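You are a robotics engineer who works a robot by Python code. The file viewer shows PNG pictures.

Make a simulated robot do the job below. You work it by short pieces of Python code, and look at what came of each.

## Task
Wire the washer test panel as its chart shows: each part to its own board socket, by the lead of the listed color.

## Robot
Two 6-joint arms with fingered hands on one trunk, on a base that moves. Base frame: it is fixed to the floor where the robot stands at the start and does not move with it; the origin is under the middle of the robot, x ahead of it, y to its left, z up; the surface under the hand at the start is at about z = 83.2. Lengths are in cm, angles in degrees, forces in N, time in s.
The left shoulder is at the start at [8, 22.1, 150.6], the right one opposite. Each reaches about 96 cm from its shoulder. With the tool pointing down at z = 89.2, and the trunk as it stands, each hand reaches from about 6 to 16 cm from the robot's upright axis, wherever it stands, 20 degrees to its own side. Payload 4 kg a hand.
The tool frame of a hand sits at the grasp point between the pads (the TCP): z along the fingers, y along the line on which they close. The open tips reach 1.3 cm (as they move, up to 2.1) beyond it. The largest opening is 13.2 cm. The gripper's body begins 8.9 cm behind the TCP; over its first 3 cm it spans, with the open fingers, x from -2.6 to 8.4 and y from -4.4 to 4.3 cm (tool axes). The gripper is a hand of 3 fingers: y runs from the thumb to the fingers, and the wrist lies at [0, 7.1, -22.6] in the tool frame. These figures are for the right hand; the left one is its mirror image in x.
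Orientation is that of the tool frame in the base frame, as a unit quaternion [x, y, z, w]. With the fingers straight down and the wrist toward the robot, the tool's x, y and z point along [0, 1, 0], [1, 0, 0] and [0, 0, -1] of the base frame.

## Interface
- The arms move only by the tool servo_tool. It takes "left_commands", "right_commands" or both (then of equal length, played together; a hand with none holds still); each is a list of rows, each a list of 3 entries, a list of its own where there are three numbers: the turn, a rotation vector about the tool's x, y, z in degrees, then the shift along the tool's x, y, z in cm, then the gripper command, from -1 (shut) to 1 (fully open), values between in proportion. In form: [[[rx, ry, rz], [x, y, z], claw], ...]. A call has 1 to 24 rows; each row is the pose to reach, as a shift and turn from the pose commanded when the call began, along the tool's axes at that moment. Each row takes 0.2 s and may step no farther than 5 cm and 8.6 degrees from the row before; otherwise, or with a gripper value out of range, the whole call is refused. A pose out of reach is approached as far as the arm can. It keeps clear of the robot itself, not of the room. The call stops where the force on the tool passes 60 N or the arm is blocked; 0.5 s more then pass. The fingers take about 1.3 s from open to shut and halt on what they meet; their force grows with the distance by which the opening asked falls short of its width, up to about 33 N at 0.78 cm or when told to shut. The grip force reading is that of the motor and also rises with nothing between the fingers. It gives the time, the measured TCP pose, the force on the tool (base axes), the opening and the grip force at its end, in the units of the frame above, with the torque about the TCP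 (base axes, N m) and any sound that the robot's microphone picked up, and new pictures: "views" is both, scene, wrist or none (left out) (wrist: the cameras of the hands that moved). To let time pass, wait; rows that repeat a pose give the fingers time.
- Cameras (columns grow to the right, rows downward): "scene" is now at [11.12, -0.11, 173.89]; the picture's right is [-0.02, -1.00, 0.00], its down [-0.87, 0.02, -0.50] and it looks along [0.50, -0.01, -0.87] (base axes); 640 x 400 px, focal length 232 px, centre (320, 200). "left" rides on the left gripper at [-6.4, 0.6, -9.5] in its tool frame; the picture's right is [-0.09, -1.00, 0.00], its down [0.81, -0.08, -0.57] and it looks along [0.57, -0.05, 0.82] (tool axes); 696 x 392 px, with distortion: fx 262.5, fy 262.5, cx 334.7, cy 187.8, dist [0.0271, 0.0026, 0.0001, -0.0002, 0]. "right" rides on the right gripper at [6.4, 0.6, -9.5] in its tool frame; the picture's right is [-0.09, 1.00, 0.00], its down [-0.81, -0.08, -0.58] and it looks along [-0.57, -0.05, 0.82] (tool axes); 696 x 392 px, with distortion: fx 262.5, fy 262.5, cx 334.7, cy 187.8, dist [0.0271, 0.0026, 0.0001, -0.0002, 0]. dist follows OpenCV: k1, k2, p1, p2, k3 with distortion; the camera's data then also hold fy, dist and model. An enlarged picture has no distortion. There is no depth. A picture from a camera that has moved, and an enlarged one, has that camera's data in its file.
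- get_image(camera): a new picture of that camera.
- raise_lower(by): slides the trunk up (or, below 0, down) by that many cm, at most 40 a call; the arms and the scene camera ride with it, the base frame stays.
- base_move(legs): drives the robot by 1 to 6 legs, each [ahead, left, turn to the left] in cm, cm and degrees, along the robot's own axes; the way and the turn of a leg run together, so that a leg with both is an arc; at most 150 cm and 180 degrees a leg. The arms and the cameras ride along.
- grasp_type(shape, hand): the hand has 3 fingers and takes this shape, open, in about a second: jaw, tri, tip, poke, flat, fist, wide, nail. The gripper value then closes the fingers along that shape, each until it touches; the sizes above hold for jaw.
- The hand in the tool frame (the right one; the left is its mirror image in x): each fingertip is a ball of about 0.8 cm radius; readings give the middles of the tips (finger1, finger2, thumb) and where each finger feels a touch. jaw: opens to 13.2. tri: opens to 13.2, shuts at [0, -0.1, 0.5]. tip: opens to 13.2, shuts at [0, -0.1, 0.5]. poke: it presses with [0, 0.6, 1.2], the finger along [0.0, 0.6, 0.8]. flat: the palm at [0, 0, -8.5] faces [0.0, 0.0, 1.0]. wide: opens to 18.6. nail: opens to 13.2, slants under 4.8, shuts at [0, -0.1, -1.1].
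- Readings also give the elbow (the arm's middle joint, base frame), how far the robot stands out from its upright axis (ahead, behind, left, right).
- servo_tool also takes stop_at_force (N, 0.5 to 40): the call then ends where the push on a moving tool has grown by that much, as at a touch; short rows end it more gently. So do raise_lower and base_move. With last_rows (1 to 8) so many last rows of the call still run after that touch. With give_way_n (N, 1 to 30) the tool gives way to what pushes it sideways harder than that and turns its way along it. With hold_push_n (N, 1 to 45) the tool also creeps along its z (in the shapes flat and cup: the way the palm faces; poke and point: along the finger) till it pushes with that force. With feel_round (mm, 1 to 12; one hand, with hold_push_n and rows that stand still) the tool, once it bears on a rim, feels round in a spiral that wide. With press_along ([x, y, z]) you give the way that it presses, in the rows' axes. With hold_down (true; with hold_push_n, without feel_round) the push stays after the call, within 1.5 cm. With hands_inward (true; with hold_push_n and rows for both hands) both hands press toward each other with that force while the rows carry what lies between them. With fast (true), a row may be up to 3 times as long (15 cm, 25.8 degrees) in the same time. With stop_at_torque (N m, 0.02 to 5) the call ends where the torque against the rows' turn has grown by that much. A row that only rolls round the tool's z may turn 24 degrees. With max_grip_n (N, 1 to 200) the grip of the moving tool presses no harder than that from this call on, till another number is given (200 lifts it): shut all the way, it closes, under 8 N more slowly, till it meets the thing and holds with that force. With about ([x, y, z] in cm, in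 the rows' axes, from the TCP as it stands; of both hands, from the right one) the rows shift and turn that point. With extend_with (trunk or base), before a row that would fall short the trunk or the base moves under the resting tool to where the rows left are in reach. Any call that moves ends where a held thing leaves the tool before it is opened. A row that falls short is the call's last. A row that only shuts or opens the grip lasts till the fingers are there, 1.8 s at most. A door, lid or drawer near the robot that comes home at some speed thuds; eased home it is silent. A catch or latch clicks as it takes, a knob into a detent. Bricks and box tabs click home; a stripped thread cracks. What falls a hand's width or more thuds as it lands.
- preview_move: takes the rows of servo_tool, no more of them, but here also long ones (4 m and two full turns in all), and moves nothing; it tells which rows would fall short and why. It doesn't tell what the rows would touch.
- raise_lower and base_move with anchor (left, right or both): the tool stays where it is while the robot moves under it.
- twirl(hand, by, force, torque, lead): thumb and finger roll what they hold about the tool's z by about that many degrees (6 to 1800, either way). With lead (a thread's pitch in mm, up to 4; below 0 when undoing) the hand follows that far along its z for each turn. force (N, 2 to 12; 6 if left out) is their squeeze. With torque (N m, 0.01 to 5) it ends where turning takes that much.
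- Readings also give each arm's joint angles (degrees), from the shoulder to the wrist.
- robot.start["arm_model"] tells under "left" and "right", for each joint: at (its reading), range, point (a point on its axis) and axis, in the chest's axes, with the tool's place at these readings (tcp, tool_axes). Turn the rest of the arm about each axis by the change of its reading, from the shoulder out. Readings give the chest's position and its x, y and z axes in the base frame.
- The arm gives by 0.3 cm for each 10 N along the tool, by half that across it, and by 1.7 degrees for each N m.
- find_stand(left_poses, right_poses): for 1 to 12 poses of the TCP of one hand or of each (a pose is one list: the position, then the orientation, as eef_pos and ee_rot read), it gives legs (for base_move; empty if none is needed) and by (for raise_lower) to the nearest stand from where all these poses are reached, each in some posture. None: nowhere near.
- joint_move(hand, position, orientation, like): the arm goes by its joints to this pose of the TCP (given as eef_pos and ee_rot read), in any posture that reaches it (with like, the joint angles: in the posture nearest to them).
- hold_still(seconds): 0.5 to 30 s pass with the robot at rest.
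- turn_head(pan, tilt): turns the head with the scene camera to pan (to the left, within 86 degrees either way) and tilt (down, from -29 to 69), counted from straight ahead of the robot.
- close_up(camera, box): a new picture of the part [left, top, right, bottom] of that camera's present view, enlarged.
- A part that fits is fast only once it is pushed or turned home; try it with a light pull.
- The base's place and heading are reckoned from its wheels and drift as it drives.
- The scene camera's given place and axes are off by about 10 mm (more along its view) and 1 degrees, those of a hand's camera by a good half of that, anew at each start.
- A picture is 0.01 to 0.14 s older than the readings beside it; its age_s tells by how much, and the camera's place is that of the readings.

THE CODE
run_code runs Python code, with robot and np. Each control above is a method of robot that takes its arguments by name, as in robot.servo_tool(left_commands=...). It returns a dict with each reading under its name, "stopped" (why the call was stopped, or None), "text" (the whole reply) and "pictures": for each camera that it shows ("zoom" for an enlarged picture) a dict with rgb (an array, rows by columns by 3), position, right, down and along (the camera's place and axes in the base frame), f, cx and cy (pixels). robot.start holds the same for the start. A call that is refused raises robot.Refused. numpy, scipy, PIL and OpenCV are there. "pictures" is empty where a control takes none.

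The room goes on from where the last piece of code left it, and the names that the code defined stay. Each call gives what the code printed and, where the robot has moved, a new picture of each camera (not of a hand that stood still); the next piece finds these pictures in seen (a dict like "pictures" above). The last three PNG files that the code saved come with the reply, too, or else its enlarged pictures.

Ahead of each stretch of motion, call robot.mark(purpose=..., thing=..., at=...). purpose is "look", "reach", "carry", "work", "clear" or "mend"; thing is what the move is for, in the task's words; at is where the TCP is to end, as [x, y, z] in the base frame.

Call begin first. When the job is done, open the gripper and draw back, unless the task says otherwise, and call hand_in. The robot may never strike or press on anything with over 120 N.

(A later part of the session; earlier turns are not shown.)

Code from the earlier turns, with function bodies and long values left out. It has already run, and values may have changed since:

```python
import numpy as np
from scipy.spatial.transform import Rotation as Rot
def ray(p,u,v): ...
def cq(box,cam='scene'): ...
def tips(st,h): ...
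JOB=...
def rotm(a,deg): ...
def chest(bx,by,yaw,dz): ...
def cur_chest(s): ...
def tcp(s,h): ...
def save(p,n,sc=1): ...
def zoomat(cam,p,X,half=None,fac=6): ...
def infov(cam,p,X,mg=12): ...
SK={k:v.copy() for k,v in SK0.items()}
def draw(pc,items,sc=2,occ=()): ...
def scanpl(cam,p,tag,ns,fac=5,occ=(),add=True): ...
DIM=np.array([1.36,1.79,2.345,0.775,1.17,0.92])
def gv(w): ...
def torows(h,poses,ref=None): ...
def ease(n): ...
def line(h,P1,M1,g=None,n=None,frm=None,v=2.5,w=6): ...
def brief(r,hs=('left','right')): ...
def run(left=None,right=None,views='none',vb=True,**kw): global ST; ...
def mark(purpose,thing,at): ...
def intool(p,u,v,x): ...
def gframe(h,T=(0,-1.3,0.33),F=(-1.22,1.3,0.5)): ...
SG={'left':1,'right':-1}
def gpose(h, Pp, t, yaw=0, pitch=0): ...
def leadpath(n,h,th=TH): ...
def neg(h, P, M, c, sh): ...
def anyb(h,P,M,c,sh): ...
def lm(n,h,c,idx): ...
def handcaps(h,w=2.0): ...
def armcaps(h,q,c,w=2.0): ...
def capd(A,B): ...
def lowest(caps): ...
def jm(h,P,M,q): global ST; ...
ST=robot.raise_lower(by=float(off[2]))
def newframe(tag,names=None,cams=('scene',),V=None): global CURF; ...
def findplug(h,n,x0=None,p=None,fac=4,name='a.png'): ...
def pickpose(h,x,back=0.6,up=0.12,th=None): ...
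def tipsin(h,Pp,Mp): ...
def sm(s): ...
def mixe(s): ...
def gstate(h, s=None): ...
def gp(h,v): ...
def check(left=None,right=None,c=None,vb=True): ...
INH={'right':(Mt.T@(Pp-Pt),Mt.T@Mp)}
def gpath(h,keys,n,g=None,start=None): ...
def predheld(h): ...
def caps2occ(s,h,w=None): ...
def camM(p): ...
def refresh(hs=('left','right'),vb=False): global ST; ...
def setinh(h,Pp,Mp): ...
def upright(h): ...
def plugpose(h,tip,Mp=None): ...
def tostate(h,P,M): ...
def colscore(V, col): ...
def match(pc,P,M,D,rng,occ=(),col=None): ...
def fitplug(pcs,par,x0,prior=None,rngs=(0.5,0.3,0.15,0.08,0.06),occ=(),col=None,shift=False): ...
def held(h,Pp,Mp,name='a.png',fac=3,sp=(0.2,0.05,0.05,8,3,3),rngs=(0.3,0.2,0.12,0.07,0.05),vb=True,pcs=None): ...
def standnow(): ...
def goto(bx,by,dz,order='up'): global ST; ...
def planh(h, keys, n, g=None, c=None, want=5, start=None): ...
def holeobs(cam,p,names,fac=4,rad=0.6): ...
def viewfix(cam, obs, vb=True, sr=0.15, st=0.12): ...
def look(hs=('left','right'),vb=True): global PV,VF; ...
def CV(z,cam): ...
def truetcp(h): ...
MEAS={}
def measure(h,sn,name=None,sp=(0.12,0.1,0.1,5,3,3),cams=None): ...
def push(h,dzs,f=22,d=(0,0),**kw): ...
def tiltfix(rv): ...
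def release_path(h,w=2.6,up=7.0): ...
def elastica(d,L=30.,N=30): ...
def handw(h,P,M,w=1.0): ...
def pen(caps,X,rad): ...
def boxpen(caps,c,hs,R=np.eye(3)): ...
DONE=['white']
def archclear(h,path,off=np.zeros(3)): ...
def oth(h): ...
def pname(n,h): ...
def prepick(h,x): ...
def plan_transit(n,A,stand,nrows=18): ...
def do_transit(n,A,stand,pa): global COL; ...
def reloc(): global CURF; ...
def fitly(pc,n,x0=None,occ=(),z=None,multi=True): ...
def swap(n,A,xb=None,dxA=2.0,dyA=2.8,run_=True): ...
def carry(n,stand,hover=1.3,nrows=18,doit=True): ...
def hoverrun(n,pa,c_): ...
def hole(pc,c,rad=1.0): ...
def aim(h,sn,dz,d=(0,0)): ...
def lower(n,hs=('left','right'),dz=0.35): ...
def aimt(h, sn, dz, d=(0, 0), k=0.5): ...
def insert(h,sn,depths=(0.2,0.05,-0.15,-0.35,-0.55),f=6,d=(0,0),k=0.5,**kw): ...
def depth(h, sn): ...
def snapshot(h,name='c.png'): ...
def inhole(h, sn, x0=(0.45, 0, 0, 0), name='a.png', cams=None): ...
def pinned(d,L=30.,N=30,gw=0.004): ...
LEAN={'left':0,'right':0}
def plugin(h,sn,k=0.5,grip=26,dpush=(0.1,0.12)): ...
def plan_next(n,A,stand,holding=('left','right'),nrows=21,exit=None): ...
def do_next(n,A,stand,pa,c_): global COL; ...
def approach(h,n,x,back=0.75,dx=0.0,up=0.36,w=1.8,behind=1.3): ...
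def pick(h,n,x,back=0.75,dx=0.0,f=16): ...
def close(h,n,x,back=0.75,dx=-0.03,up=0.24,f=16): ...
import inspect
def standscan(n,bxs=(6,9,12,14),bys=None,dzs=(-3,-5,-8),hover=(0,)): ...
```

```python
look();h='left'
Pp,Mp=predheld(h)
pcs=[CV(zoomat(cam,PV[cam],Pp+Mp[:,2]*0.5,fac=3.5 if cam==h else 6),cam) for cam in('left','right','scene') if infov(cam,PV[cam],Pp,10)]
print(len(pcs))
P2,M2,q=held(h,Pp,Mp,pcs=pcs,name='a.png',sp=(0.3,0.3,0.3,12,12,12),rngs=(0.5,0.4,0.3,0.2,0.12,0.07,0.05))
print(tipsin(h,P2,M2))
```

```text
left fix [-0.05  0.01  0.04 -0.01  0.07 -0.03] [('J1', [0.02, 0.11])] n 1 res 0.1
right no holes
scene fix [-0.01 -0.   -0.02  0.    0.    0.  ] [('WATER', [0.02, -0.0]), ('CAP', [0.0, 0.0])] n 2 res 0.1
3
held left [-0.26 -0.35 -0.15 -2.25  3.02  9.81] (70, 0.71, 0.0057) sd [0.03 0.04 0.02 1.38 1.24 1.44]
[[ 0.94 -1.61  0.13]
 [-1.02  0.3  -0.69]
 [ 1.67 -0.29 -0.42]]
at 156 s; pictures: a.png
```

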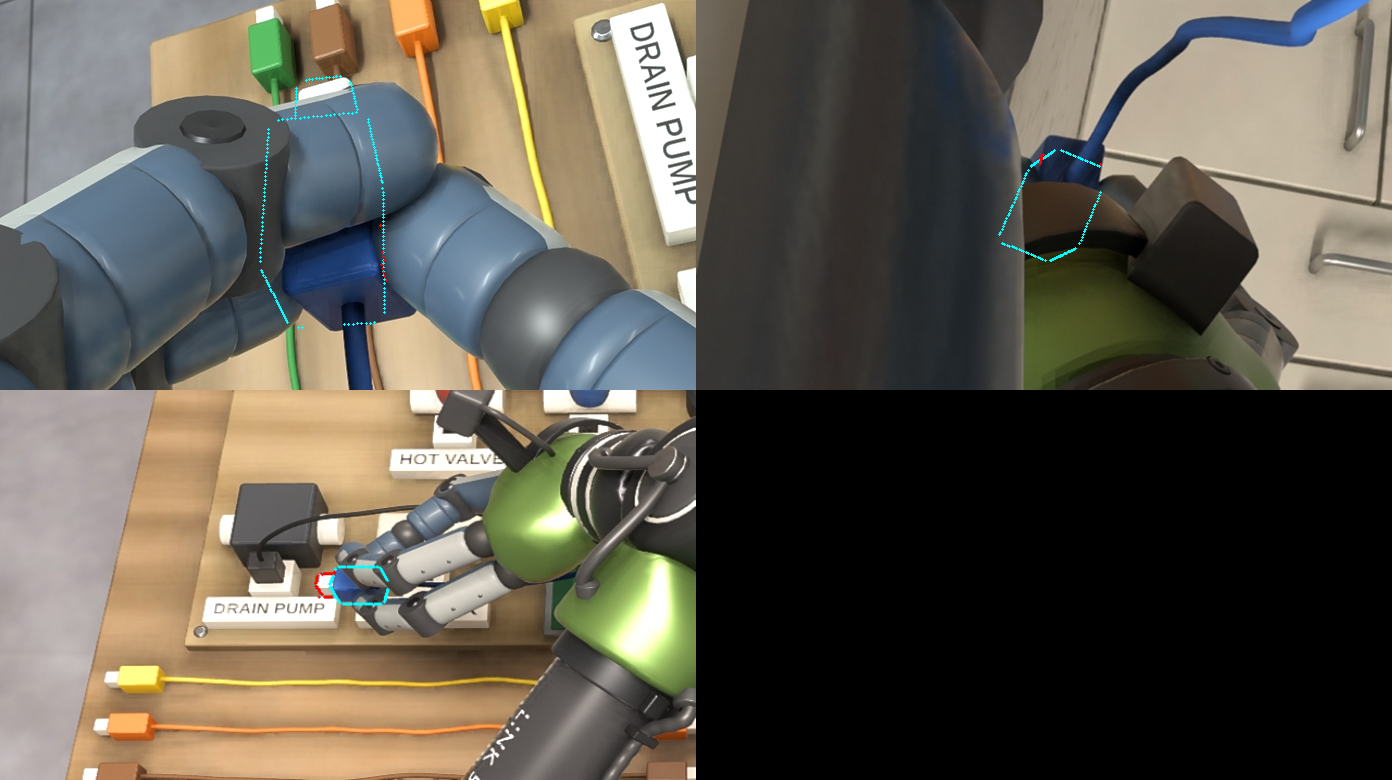

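```python
print(DIM)
z=zoomat('left',PV['left'],Pp+Mp[:,2]*0.0,fac=5);pc=CV(z,'left')
im=(255*(pc['rgb']/255.)**0.6).astype(np.uint8);pc2=dict(pc);pc2['rgb']=im
save(im,'a.png',2)
save(draw(pc2,[(Pp,Mp,DIM)],1,()),'b.png',2)
```

```text
[1.36 1.79 2.35 0.78 1.17 0.92]
at 156 s; pictures: a.png, b.png
```

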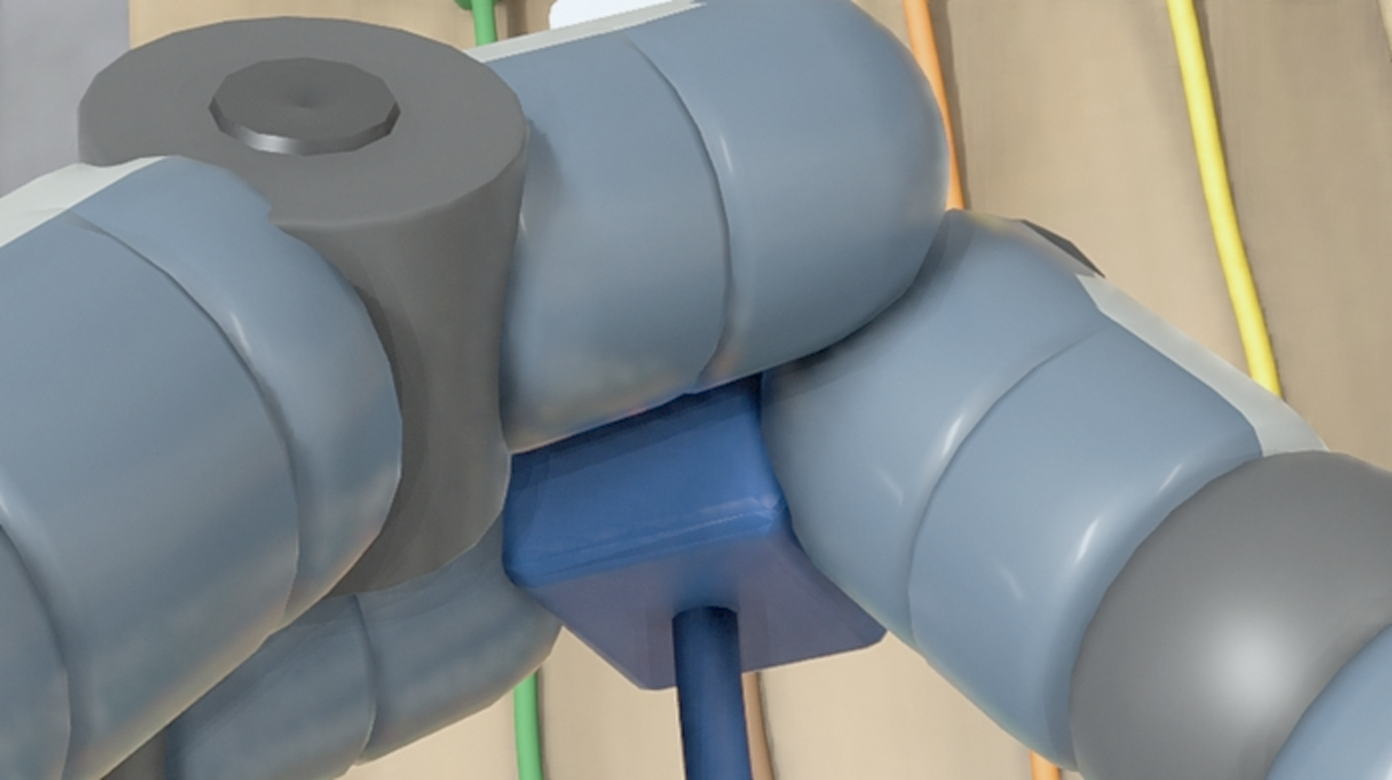

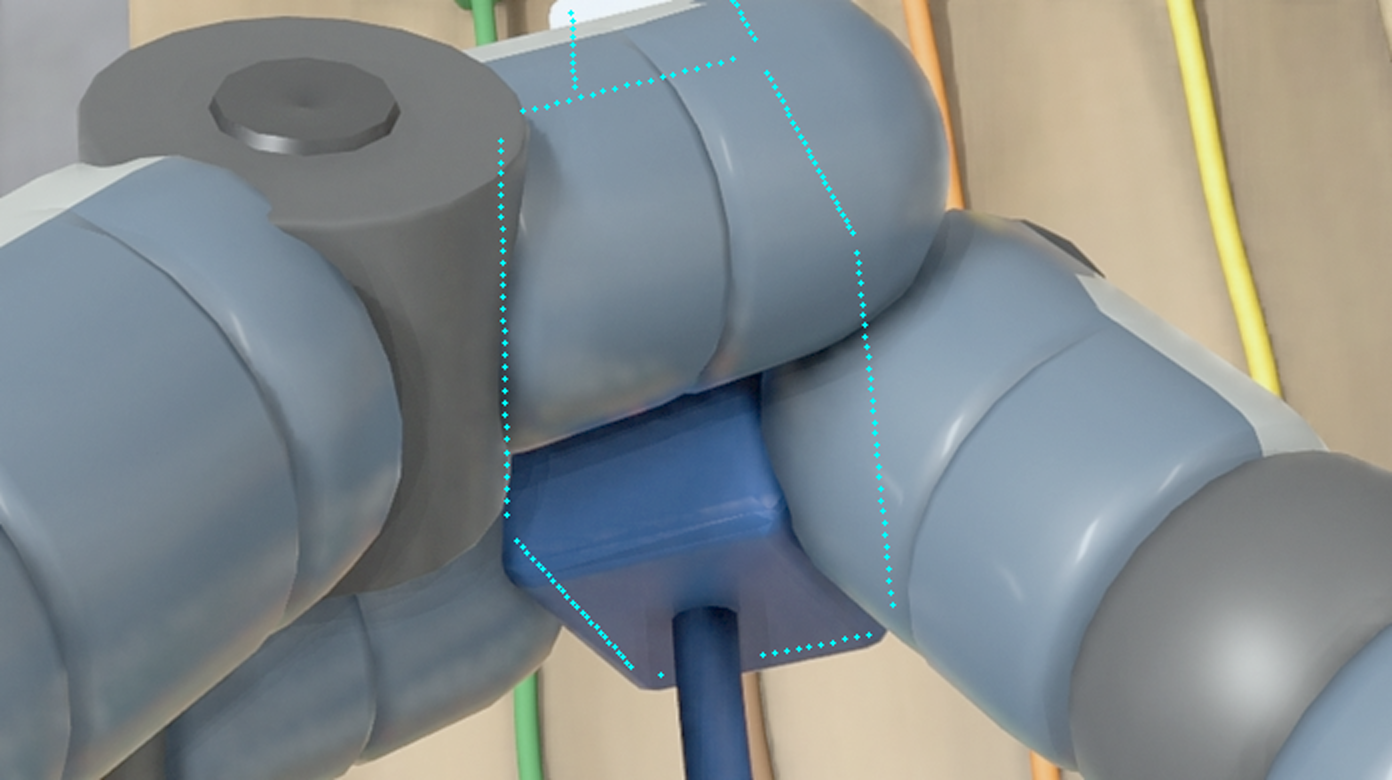

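```python
def carryplan(n,hover=1.3,nrows=18,zm=None,fr=0.65,dy=1.0):
    pa={}
    for h,sn in zip(('left','right'),JOB[n][:2]):
        tg_=tostate(h,*plugpose(h,SK[sn]+[0,0,hover]));g0=gstate(h);best=None
        for z in ((96,98,100,102) if zm is None else (zm,)):
          for f_ in (fr,0.8,0.92):
            mid=g0+(tg_-g0)*f_;mid[2]=max(mid[2],z);mid[1]+=SG[h]*dy;mid[3]=g0[3]+(tg_[3]-g0[3])*0.65
            p=planh(h,[(0.62,mid),(1,tg_)],nrows);a=archclear(h,p[:-3]);sc=min(a[0],0.8)-0.02*(z-96)-0.3*(f_-fr)
            if best is None or sc>best[0]: best=(sc,p,z,f_,a)
        pa[h]=best[1];print(h,g0,tg_,best[2:],'end',archclear(h,best[1][-3:]))
    c_=check(pa['left'],pa['right']);print(c_);return pa,c_
import time;t0=time.time();out=carryplan('blue');print(time.time()-t0)
```

```text
left [ 53.18  25.45 101.77  57.98   1.38  -0.01] [ 73.47  16.23  89.65 -25.92   0.8    2.67] (96, 0.65, (-1.2, 'l1', 'black', 8)) end (-5.4, 'l3', 'black', 0)
right [ 54.88  -3.79 106.19 -12.15   6.12   0.12] [ 66.62   2.81  89.71 -30.28  -1.07   0.04] (96, 0.65, (0.9, 'palm', 'white', 14)) end (2.2, 'palm', 'white', 2)
margins {'left': (8.1, 8, [-16.0, 11.0, 0.0, 104.0, -2.0, -84.0, 164.0]), 'right': (6.6, 0, [0.0, 2.0, 0.0, 127.0, 30.0, -95.0, 165.0])} 
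 arms (7.3, 'wrist', 'hand', 0) low {'left': (87.8, 'u1', 17), 'right': (87.7, 'u1', 17)} step [1.7 5.5]
(6.6, 7.3, np.True_)
1.2599444389343262
at 156 s; pictures: none, as the robot has not moved
```

```python
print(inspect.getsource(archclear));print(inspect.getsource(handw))
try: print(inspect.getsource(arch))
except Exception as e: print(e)
p=cq([240,170,400,270]);save(p,'a.png',2)
```

```text
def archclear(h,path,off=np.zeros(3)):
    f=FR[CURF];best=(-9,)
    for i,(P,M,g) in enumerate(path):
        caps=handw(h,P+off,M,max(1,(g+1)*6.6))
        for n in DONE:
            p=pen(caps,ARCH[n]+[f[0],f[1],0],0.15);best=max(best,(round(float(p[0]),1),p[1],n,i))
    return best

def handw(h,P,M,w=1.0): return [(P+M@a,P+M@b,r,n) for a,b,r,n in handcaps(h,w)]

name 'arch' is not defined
at 156 s; pictures: a.png
```

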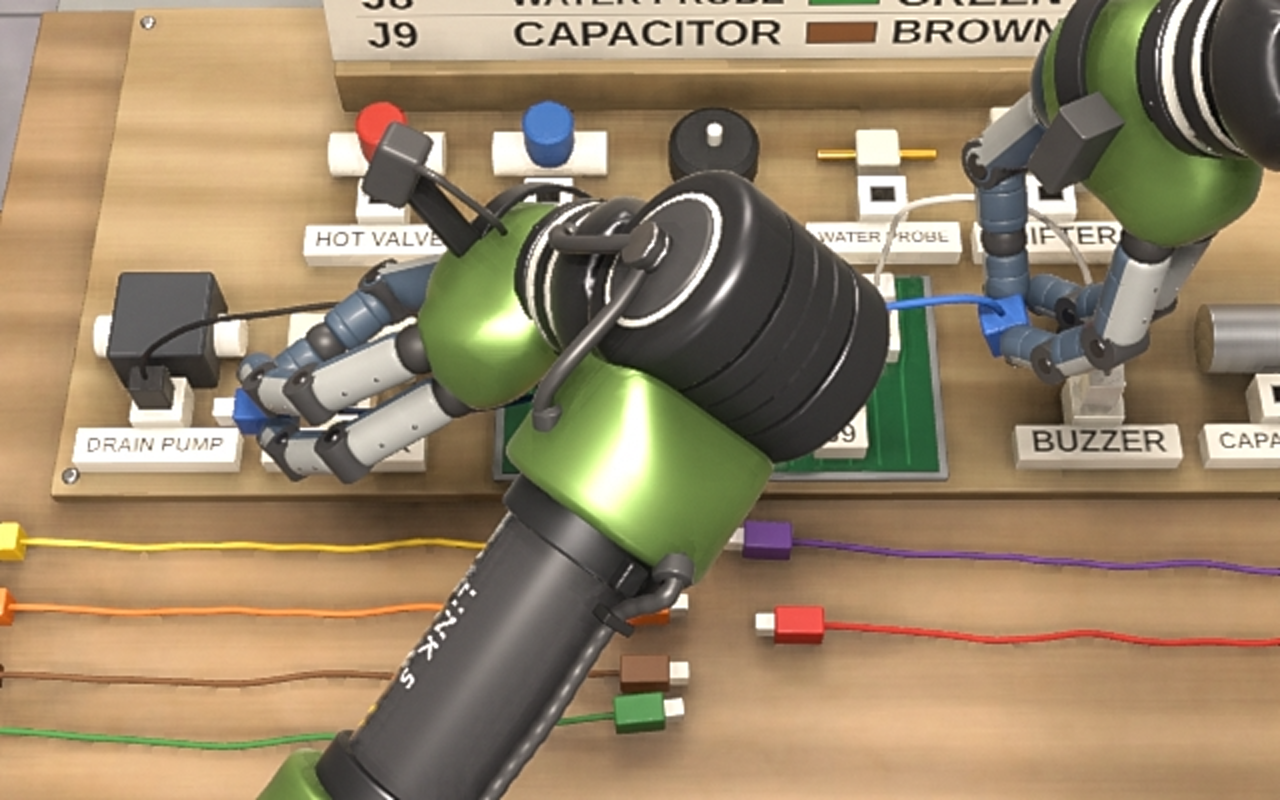

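```python
def carryplan(n,hover=1.3,nrows=18,fr=0.65,dy=1.0):
    pa={}
    for h,sn in zip(('left','right'),JOB[n][:2]):
        tg_=tostate(h,*plugpose(h,SK[sn]+[0,0,hover]));g0=gstate(h);best=None
        for z in (96,98,100,102):
          for f_ in (fr,0.8,0.92):
            mid=g0+(tg_-g0)*f_;mid[2]=max(mid[2],z);mid[1]+=SG[h]*dy;mid[3]=g0[3]+(tg_[3]-g0[3])*0.65
            p=planh(h,[(0.62,mid),(1,tg_)],nrows);a=archclear(h,p[:-5]);sc=-max(a[0],-0.5)-0.03*(z-96)-0.3*(f_-fr)
            if best is None or sc>best[0]: best=(sc,p,z,f_,a)
        pa[h]=best[1];print(h,g0,tg_,best[2:],'end',archclear(h,best[1][-1:]))
    c_=check(pa['left'],pa['right']);print(c_);return pa,c_
out=carryplan('blue')
hoverrun('blue',*out)
```

```text
left [ 53.18  25.45 101.77  57.98   1.38  -0.01] [ 73.47  16.23  89.65 -25.92   0.8    2.67] (96, 0.65, (-1.2, 'l1', 'black', 8)) end (-7.0, 'l3', 'black', 0)
right [ 54.88  -3.79 106.19 -12.15   6.12   0.12] [ 66.62   2.81  89.71 -30.28  -1.07   0.04] (98, 0.65, (-1.1, 'u3', 'white', 12)) end (2.2, 'palm', 'white', 0)
margins {'left': (8.1, 8, [-16.0, 11.0, 0.0, 104.0, -2.0, -84.0, 164.0]), 'right': (6.4, 0, [0.0, 2.0, 0.0, 128.0, 30.0, -95.0, 166.0])} 
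 arms (7.3, 'wrist', 'hand', 0) low {'left': (87.8, 'u1', 17), 'right': (87.7, 'u1', 17)} step [1.7 5.5]
(6.4, 7.3, np.True_)
t 160.2 stopped None
  left [73.85 16.69 89.71] F [-0.2, -0.2, -0.1] T [0.04, -0.01, 0.0] w 0.47 gf 7.0 q [-2.3, 20.8, 0.0, 70.7, 41.7, -58.5, 156.1]
  right [67.01  2.19 89.53] F [-0.8, 0.8, -0.3] T [0.0, 0.0, 0.0] w 0.25 gf 7.8 q [-1.1, 8.3, 0.0, 85.9, 46.4, -58.9, 155.1]
  > left_touch: [-, [0.84, 0.6, 0.43], [0.2, -0.53, 0.38]]
  > right_touch: [-, [-0.92, 0.92, 0.45], [-0.07, -0.39, 0.38]]
  > left joints allow a turn about the tool's z of: [90.0, -10.0]
  > right joints allow a turn about the tool's z of: [10.0, -100.0]
  err left [ 0.1  -0.22 -0.04] [-0.16  0.23  0.04]
  err right [ 0.12  0.06 -0.25] [ 0.07  0.19 -0.03]
left fix [-0.02  0.08  0.    0.05 -0.04  0.08] [('J1', [-0.13, 0.0]), ('J4', [-0.12, -0.04]), ('COLD', [-0.07, 0.01])] n 3 res 0.3
right fix [-0.03 -0.03 -0.06  0.    0.09  0.05] [('J4', [0.05, -0.17]), ('J9', [0.08, -0.14]), ('COLD', [-0.01, -0.29]), ('LEVEL', [-0.0, -0.21])] n 4 res 0.3
scene fix [-0.01 -0.01 -0.05 -0.    0.01 -0.02] [('J1', [0.02, -0.02]), ('J2', [0.05, -0.01]), ('J3', [0.03, 0.0]), ('J7', [0.02, -0.01]), ('J8', [0.03, -0.0]), ('J9', [0.01, -0.01])] n 9 res 0.5
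held left [-0.01  0.06 -0.02  3.91 -3.73 -0.38] (208, 0.63, 0.0128) sd [0.01 0.01 0.01 0.43 0.34 0.72]
   left COLD tip err [-0.16 -0.18  1.37] rot [3.84 3.93 0.45] pts [35, 62, 111]
held right [-0.08 -0.04  0.04 -0.42  3.5   3.25] (229, 0.83, 0.008) sd [0.01 0.01 0.01 0.46 0.36 0.74]
   right J4 tip err [0.26 0.24 1.25] rot [-0.4  -3.35 -3.3 ] pts [15, 130, 84]
at 160 s; pictures: scene, right, left, a.png, b.png
```

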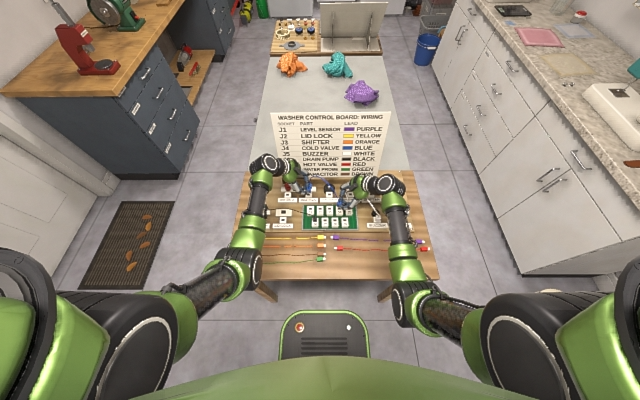

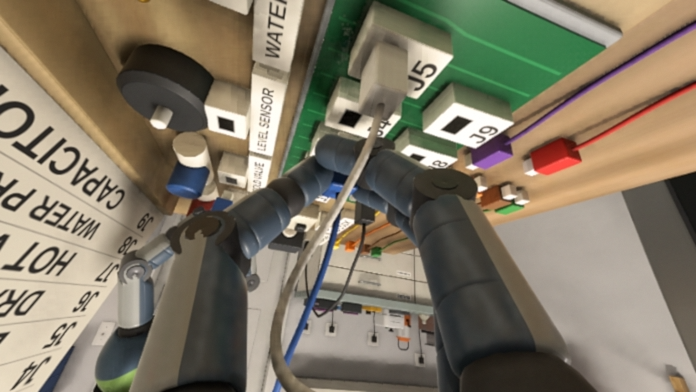

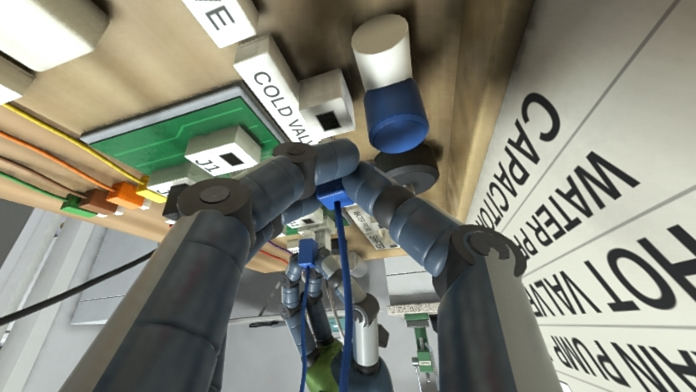

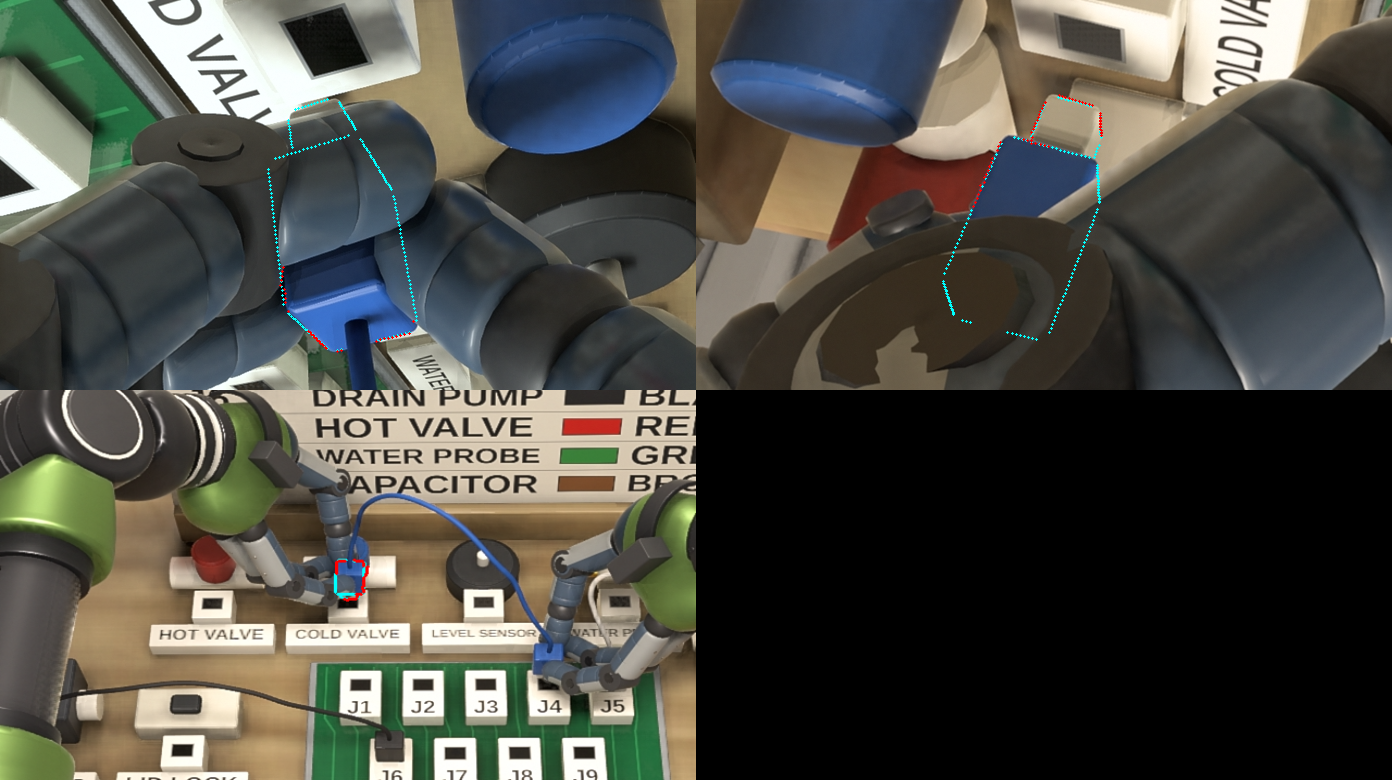

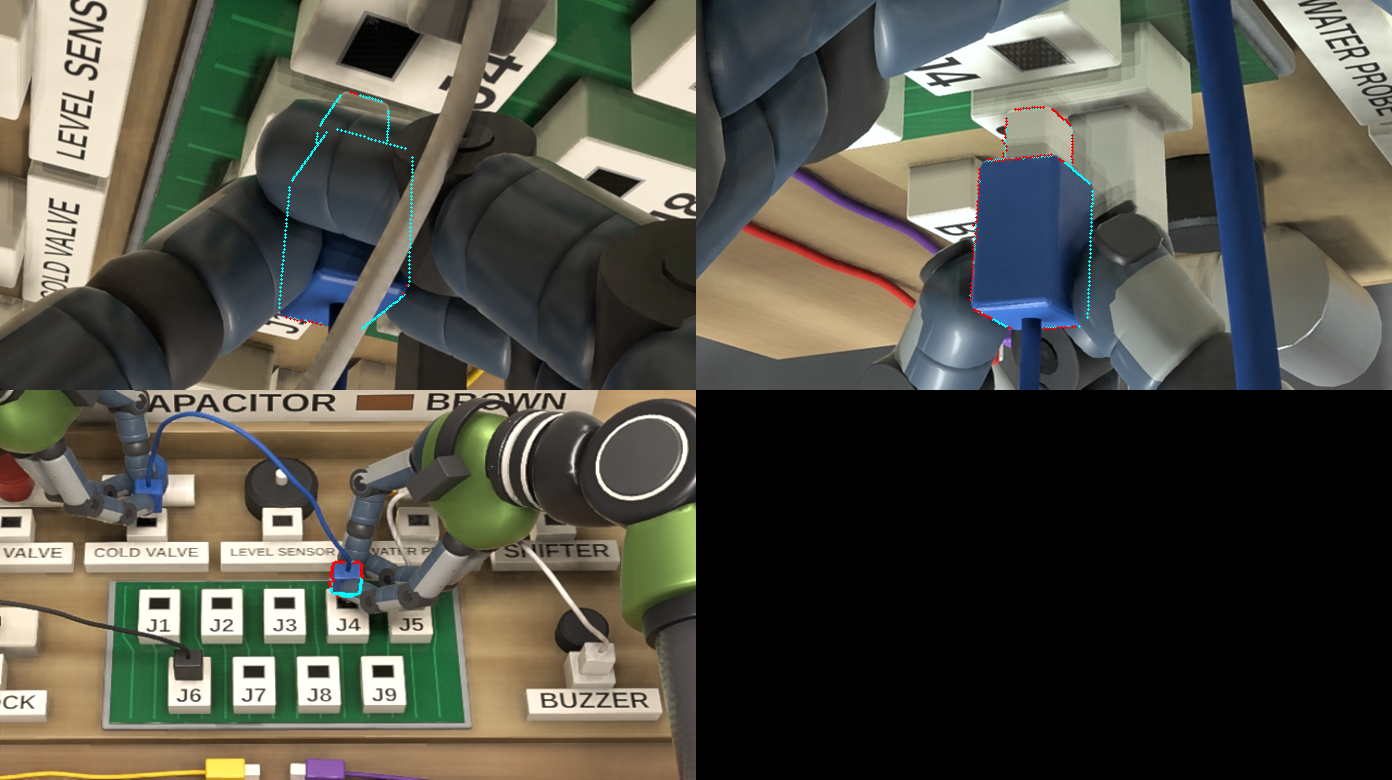

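```python
def nbcheck(h,sn,extra=()):
    P,M=aim(h,sn,-0.9)[:2];caps=handw(h,P,M,0.6);o=[]
    for n in DONE:
        for s in JOB[n][:2]:
            if np.linalg.norm(SK[s]-SK[sn])<10: o.append((s,boxpen(caps,SK[s]+[-0.7,-0.9,0],SK[s]+[0.7,0.9,2.4])))
    return o
try: print(nbcheck('right','J4'))
except Exception as e: print(e)
```

```text
[('J5', (np.float64(1.82), 'palm'))]
at 160 s; pictures: none, as the robot has not moved
```

```python
def nbcheck(h,sn,PM=None):
    P,M=aim(h,sn,-0.9)[:2] if PM is None else PM;caps=handw(h,P,M,0.8);o=[]
    for n in DONE:
        for s in JOB[n][:2]:
            if np.linalg.norm(SK[s]-SK[sn])<10: o.append((s,boxpen(caps,SK[s]+[0,0,1.2],np.array([0.7,0.9,1.2]))))
    return o
print(nbcheck('right','J4'))
P,M=aim('left','COLD',-0.9);caps=handw('left',P,M,0.8)
print(boxpen(caps,SK['COLD']+[2.6+1.1,0,1.45-1.5],np.array([1.1,1.0,1.5])), [(n,(a-SK['COLD']).round(2),(b-SK['COLD']).round(2)) for a,b,r,n in caps[:2]])
print('nail',P+M@np.array([-0.62,-1.75+0.45,1.30])-SK['COLD'])
for h in SG: print(h,tipsin(h,*MEAS[h]))
```

```text
[('J5', (np.float64(0.55), 'u1'))]
(np.float64(-0.53), 't1') [('t1', array([1.29, 0.47, 1.94]), array([2.61, 0.8 , 3.71])), ('t2', array([2.61, 0.8 , 3.71]), array([4.95, 1.33, 6.74]))]
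nail [1.65 0.41 0.84]
left [[ 0.99 -1.83  0.01]
 [-1.37 -0.38 -0.86]
 [ 1.48 -0.38 -0.77]]
right [[ 1.05  1.52  0.21]
 [-1.28  0.29 -0.74]
 [ 1.35  0.32 -0.62]]
at 160 s; pictures: none, as the robot has not moved
```

```python
h='right';P0,M0=tcp(ST,h);T=(tips(ST,h)-P0)@M0;print(T)
P,M=aim(h,'J4',-0.9)
for a,b,r,n in handw(h,P,M,0.8)[:9]: print(n,(a-SK['J4']).round(2),(b-SK['J4']).round(2),r)
print((P+T@M.T-SK['J4']).round(2))
```

```text
[[ 1.16 -0.08  0.49]
 [-1.23  1.37  0.61]
 [-0.03 -0.96  0.35]]
t1 [ 1.54 -0.28  1.84] [ 3.01 -0.57  3.49] 0.82
t2 [ 3.01 -0.57  3.49] [ 5.6  -1.03  6.32] 1.0
t3 [ 5.6  -1.03  6.32] [ 4.81 -3.73  9.64] 1.25
u1 [-0.1  -2.07  0.8 ] [-1.59 -3.67  1.93] 0.82
u2 [-1.59 -3.67  1.93] [-2.51 -6.08  4.72] 1.0
u3 [-2.51 -6.08  4.72] [-0.42 -7.4   8.4 ] 1.15
l1 [-1.11 -0.27  2.03] [-2.6  -1.87  3.15] 0.82
l2 [-2.6  -1.87  3.15] [-3.52 -4.28  5.94] 1.0
l3 [-3.52 -4.28  5.94] [-1.43 -5.6   9.62] 1.15
[[ 1.05 -1.53  0.99]
 [-1.28 -0.29  1.94]
 [ 1.35 -0.33  1.82]]
at 160 s; pictures: none, as the robot has not moved
```

```python
z=cq([290,110,490,222],'right');pcR=CV(z,'right');im=(255*(pcR['rgb']/255.)**0.6).astype(np.uint8);save(im,'a.png',2)
z2=zoomat('scene',PV['scene'],SK['J4']+[0,-2,3],fac=10);pcS=CV(z2,'scene');save(pcS['rgb'],'b.png',2)
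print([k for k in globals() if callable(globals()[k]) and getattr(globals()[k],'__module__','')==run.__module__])
```

```text
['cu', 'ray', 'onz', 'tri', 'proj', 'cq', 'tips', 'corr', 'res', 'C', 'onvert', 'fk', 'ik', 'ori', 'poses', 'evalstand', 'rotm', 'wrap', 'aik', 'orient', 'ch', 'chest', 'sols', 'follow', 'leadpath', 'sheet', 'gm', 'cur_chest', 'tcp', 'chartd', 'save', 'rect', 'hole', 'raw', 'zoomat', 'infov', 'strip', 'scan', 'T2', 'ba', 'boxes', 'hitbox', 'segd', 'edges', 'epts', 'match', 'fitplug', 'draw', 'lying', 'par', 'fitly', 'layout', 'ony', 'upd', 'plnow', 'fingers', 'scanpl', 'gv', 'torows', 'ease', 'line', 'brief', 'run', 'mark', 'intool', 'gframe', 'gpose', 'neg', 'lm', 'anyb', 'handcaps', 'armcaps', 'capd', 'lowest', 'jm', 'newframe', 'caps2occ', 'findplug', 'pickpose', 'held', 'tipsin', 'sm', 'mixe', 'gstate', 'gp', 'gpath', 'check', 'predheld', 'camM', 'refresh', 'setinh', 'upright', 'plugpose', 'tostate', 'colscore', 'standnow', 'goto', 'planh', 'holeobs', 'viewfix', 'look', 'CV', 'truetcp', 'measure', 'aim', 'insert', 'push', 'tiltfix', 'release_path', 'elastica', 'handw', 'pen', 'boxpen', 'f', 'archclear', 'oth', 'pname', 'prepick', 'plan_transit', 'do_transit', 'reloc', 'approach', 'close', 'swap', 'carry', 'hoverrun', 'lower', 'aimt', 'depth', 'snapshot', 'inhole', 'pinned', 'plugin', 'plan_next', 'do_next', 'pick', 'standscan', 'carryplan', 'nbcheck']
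at 160 s; pictures: a.png, b.png
```

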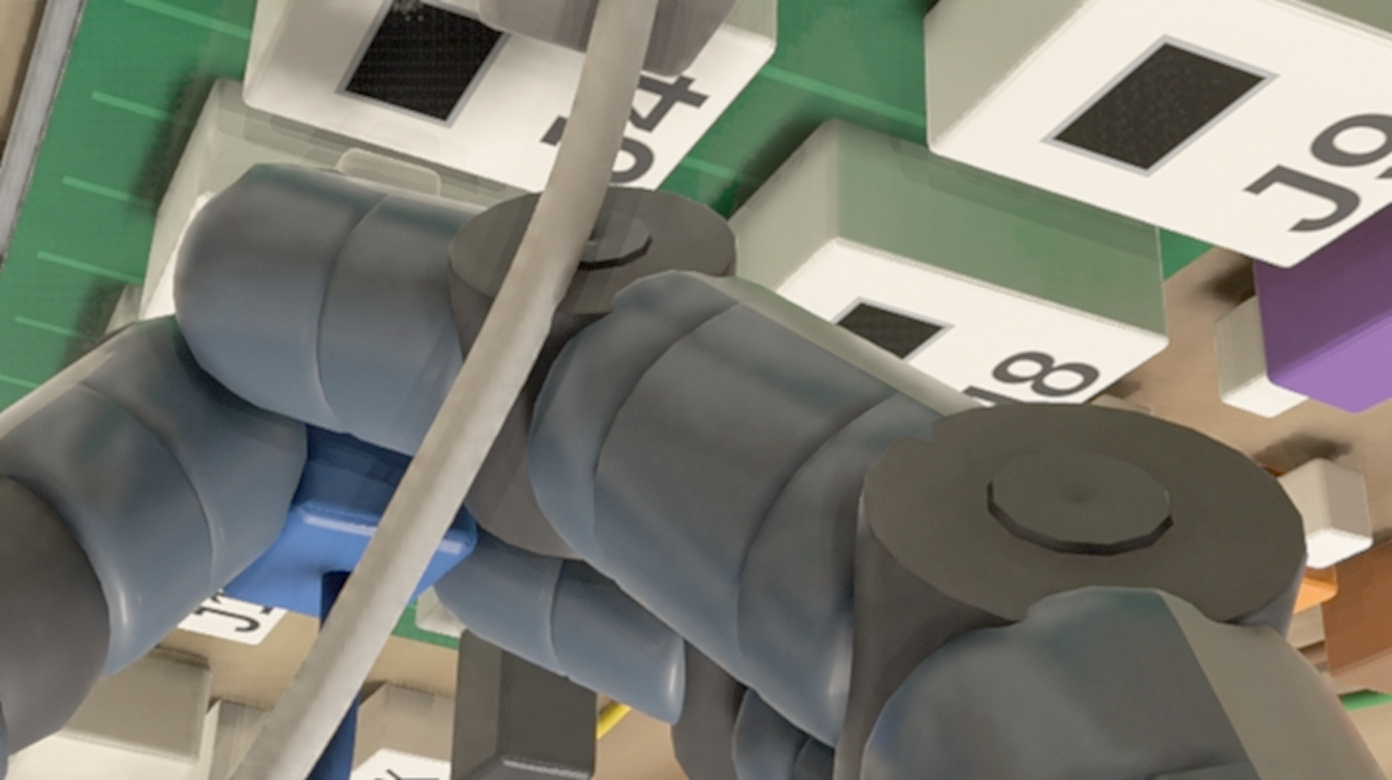

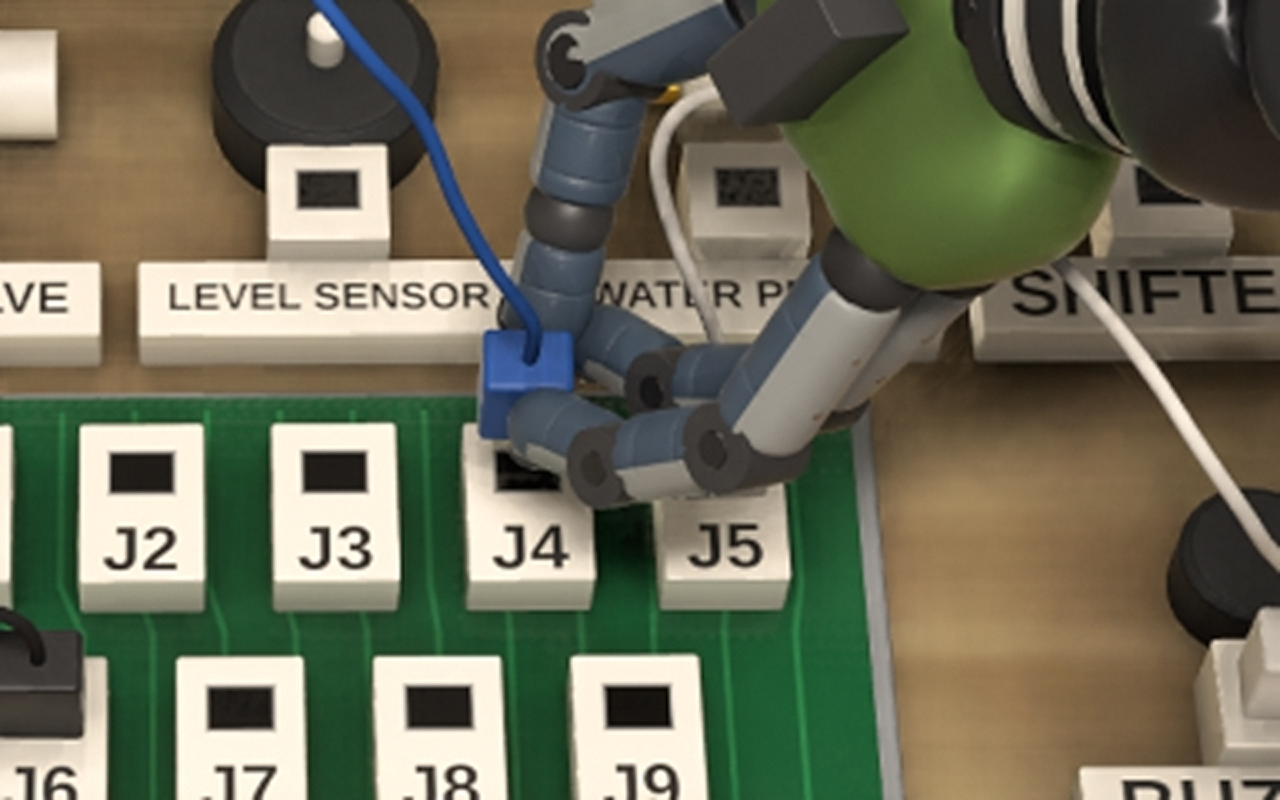

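```python
h='right';Pt,Mt=truetcp(h)
def onplane(pc,uv,P,n):
    d=ray(pc,*uv) if len(inspect.signature(ray).parameters)==3 else ray(pc,uv)
    d=d[1] if isinstance(d,tuple) else d
    o=np.array(pc['position']);return o+d*((P-o)@n)/(d@n)
for xx in(1.95,2.05,2.15,2.25):
    f=lambda uv:(onplane(pcR,np.array(uv)/2,Pt+Mt[:,0]*xx,Mt[:,0])-Pt)@Mt
    print(xx,f((592,250)),'r',np.linalg.norm(f((450,258))-f((735,240)))/2,f((1082,505)),'r',np.linalg.norm(f((864,490))-f((1304,545)))/2)
for xx in(0.2,0.3,-2.1,-2.2):
    f=lambda uv:(onplane(pcS,np.array(uv)/2,Pt+Mt[:,0]*xx,Mt[:,0])-Pt)@Mt
    print(xx,f((650,386)),f((592,466)),f((711,447)))
```

```text
1.95 [ 1.95  1.72 -0.83] r 0.8119665826861489 [ 1.95  3.51 -3.69] r 0.8980772364183919
2.05 [ 2.05  1.69 -1.03] r 0.7951537244907224 [ 2.05  3.45 -3.83] r 0.8794813415300912
2.15 [ 2.15  1.67 -1.23] r 0.7783408662952895 [ 2.15  3.38 -3.97] r 0.8608854466417909
2.25 [ 2.25  1.64 -1.43] r 0.7615280080998623 [ 2.25  3.32 -4.11] r 0.8422895517534913
0.2 [ 0.2   1.67 -1.32] [0.2  2.21 1.09] [ 0.2   3.46 -2.1 ]
0.3 [ 0.3   1.64 -1.22] [0.3  2.17 1.19] [ 0.3   3.42 -2.01]
-2.1 [-2.1   2.56 -3.55] [-2.1   3.07 -1.23] [-2.1   4.28 -4.3 ]
-2.2 [-2.2   2.6  -3.65] [-2.2   3.11 -1.33] [-2.2   4.32 -4.4 ]
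at 160 s; pictures: none, as the robot has not moved
```

```python
def ucaps(h,P,M,r=0.8):
    s=1 if h=='right' else -1;a,b,c=[np.array(v)*[s,1,1] for v in([1.16,-0.08,0.49],[1.16,1.70,-1.0],[1.16,3.45,-3.85])]
    return [(P+M@a,P+M@b,r,'u1'),(P+M@b,P+M@c,r+0.05,'u2')]
Pt,Mt=truetcp('right');P0,M0=tcp(ST,'right')
for dz in(0.35,0,-0.45,-0.9):
    P,M=aim('right','J4',dz);P=P+Pt-P0
    cs=ucaps('right',P,M);print(dz,[(c[0]-SK['J4']).round(2) for c in cs],(cs[1][1]-SK['J4']).round(2),boxpen(cs,SK['J5']+[0,0,1.18],np.array([0.68,0.9,1.18])))
print(SK['J5']-SK['J4'],M)
```

```text
0.35 [array([ 1.02, -1.45,  2.31]), array([-0.38, -2.96,  3.38])] [-1.57 -5.15  5.61] (np.float64(-0.12), 'u1')
0 [array([ 1.02, -1.45,  1.96]), array([-0.38, -2.96,  3.03])] [-1.57 -5.15  5.26] (np.float64(0.17), 'u1')
-0.45 [array([ 1.02, -1.45,  1.51]), array([-0.38, -2.96,  2.58])] [-1.57 -5.15  4.81] (np.float64(0.59), 'u2')
-0.9 [array([ 1.02, -1.45,  1.06]), array([-0.38, -2.96,  2.13])] [-1.57 -5.15  4.36] (np.float64(0.85), 'u2')
[-0. -4.  0.] [[ 0.42 -0.9  -0.13]
 [-0.75 -0.43  0.5 ]
 [-0.51 -0.11 -0.85]]
at 160 s; pictures: none, as the robot has not moved
```

```python
h='right';Pp,Mp=MEAS[h];Pt,Mt=truetcp(h);T=tipsin(h,Pp,Mp);piv=(T[1]+T[2])/2;print('pivot in plug',piv)
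def handfor(h,sn,dz,lean,roll):
    # hand pose: plug tip at dz, leaning inward by lean, hand rolled about the pinch by roll more
    Pp,Mp=MEAS[h];Pt,Mt=truetcp(h);P0,M0=tcp(ST,h);T=tips(ST,h);T=Pt+((T-P0)@M0)@Mt.T;pv=((T[1]+T[2])/2-Pp)@Mp
    Md=rotm([1,0,0],SG[h]*lean)@upright(h);Pd=SK[sn]+[0,0,dz]-Md[:,2]*2.1;R=Md@Mp.T;P=Pd+R@(Pt-Pp);M=R@Mt
    c=Pd+Md@pv;R2=rotm([1,0,0],SG[h]*roll);return c+R2@(P-c),R2@M
for dz,le,ro in((0.35,8,0),(-0.35,8,0),(-0.35,10,0),(-0.35,4,11),(-0.35,0,22),(-0.9,0,20),(-0.9,0,22),(-0.9,0,25),(-0.9,0,28)):
    P,M=handfor(h,'J4',dz,le,ro);m,q=neg(h,P,M,cur_chest(ST),1)
    print(dz,le,ro,boxpen(ucaps(h,P,M),SK['J5']+[0,0,1.18],np.array([0.68,0.9,1.18])),round(m,1),q.round(),check(right=[(P,M,-1)],vb=False)[1])
```

```text
pivot in plug [ 0.04  0.31 -0.68]
0.35 8 0 (np.float64(-0.63), 'u1') 13.6 [ -4.  12.   0.  83.  37. -63. 158.] 11.3
-0.35 8 0 (np.float64(-0.07), 'u2') 14.4 [ -4.  12.   0.  82.  38. -62. 158.] 11.2
-0.35 10 0 (np.float64(-0.21), 'u2') 13.0 [ -5.  12.   0.  82.  35. -62. 159.] 10.9
-0.35 4 11 (np.float64(-0.23), 'u1') 10.4 [ -7.  12.   0.  83.  29. -63. 162.] 10.8
-0.35 0 22 (np.float64(-0.26), 'u1') 6.9 [-10.  13.   0.  84.  20. -64. 165.] 10.5
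-0.9 0 20 (np.float64(0.1), 'u1') 8.3 [ -9.  13.   0.  83.  23. -63. 164.] 10.6
-0.9 0 22 (np.float64(0.04), 'u1') 7.3 [-10.  13.   0.  83.  20. -63. 165.] 10.4
-0.9 0 25 (np.float64(-0.06), 'u1') 5.8 [-12.  13.   0.  83.  16. -64. 166.] 10.2
-0.9 0 28 (np.float64(-0.15), 'u1') 4.3 [-13.  14.   0.  83.  12. -65. 168.] 9.9
at 160 s; pictures: none, as the robot has not moved
```

```python
LEANX={'left':0,'right':9}
def wantM(h): return rotm([1,0,0],SG[h]*LEANX[h])@rotm([0,1,0],LEAN[h])@upright(h)
def aim(h,sn,dz,d=(0,0)):
    Pp,Mp=MEAS[h];Md=wantM(h);ax=Md[:,2]
    Pd=SK[sn]+[d[0],d[1],-0.1]+ax*(-0.1-dz-2.1);Pt,Mt=truetcp(h);R=Md@Mp.T
    P,M=tcp(ST,h);return P+(Pd+R@(Pt-Pp)-Pt),R@M
def aimt(h,sn,dz,d=(0,0),k=0.5):
    Pp,Mp=MEAS[h];Mf=wantM(h);R=Rot.from_rotvec(k*Rot.from_matrix(Mf@Mp.T).as_rotvec()).as_matrix();ax=(R@Mp)[:,2]
    Pd=SK[sn]+[d[0],d[1],-0.12]+ax*(-0.12-dz-2.1);Pt,Mt=truetcp(h)
    P,M=tcp(ST,h);return P+(Pd+R@(Pt-Pp)-Pt),R@M
print(LEAN)
lower('blue')
```

```text
{'left': 0, 'right': 0}
(12.9, 11.7, np.True_)
t 162.0 stopped None
  left [73.7  17.03 88.85] F [0.3, 0.6, -0.7] T [-0.02, -0.01, 0.0] w 0.46 gf 7.3 q [-0.5, 18.9, 0.0, 70.1, 49.4, -55.6, 148.5]
  right [66.98  2.38 88.82] F [-0.4, -0.5, 0.0] T [0.0, 0.03, -0.03] w 0.25 gf 6.8 q [-4.7, 11.1, 0.0, 84.6, 36.2, -62.7, 159.1]
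  > left_touch: [-, [0.89, 0.73, 0.42], [0.18, -0.61, 0.37]]
  > right_touch: [-, [-0.91, 0.96, 0.46], [-0.1, -0.43, 0.39]]
  > left joints allow a turn about the tool's z of: [90.0, -10.0]
  > right joints allow a turn about the tool's z of: [10.0, -100.0]
  err left [ 0.   -0.02  0.06] [-0.07  0.04  0.02]
  err right [-0.09 -0.2  -0.04] [ 0.34 -0.48 -0.15]
left no holes
right fix [-0.01  0.04 -0.06  0.04 -0.03  0.17] [('J9', [-0.02, -0.01]), ('LEVEL', [0.12, 0.03])] n 2 res 0.2
scene fix [-0.01 -0.   -0.04 -0.01  0.01 -0.03] [('J1', [0.03, -0.01]), ('J2', [0.05, -0.02]), ('J3', [0.04, -0.01]), ('J7', [0.02, -0.01]), ('J8', [0.04, -0.01]), ('J9', [0.02, -0.0])] n 9 res 0.4
held left [-0.04  0.11  0.01  0.66  0.47 -1.54] (128, 0.69, 0.0154) sd [0.01 0.01 0.01 0.53 0.55 0.89]
   left COLD tip err [-0.15  0.03  0.58] rot [ 0.76 -0.54  1.34] pts [23, 105]
held right [-0.08  0.01 -0.02 -0.32 -1.36 -2.94] (244, 0.66, 0.0101) sd [0.01 0.01 0.01 0.42 0.41 0.63]
   right J4 tip err [-0.15  0.03  0.43] rot [-9.12  1.3   2.68] pts [24, 121, 99]
at 162 s; pictures: scene, right, left, a.png, b.png
```

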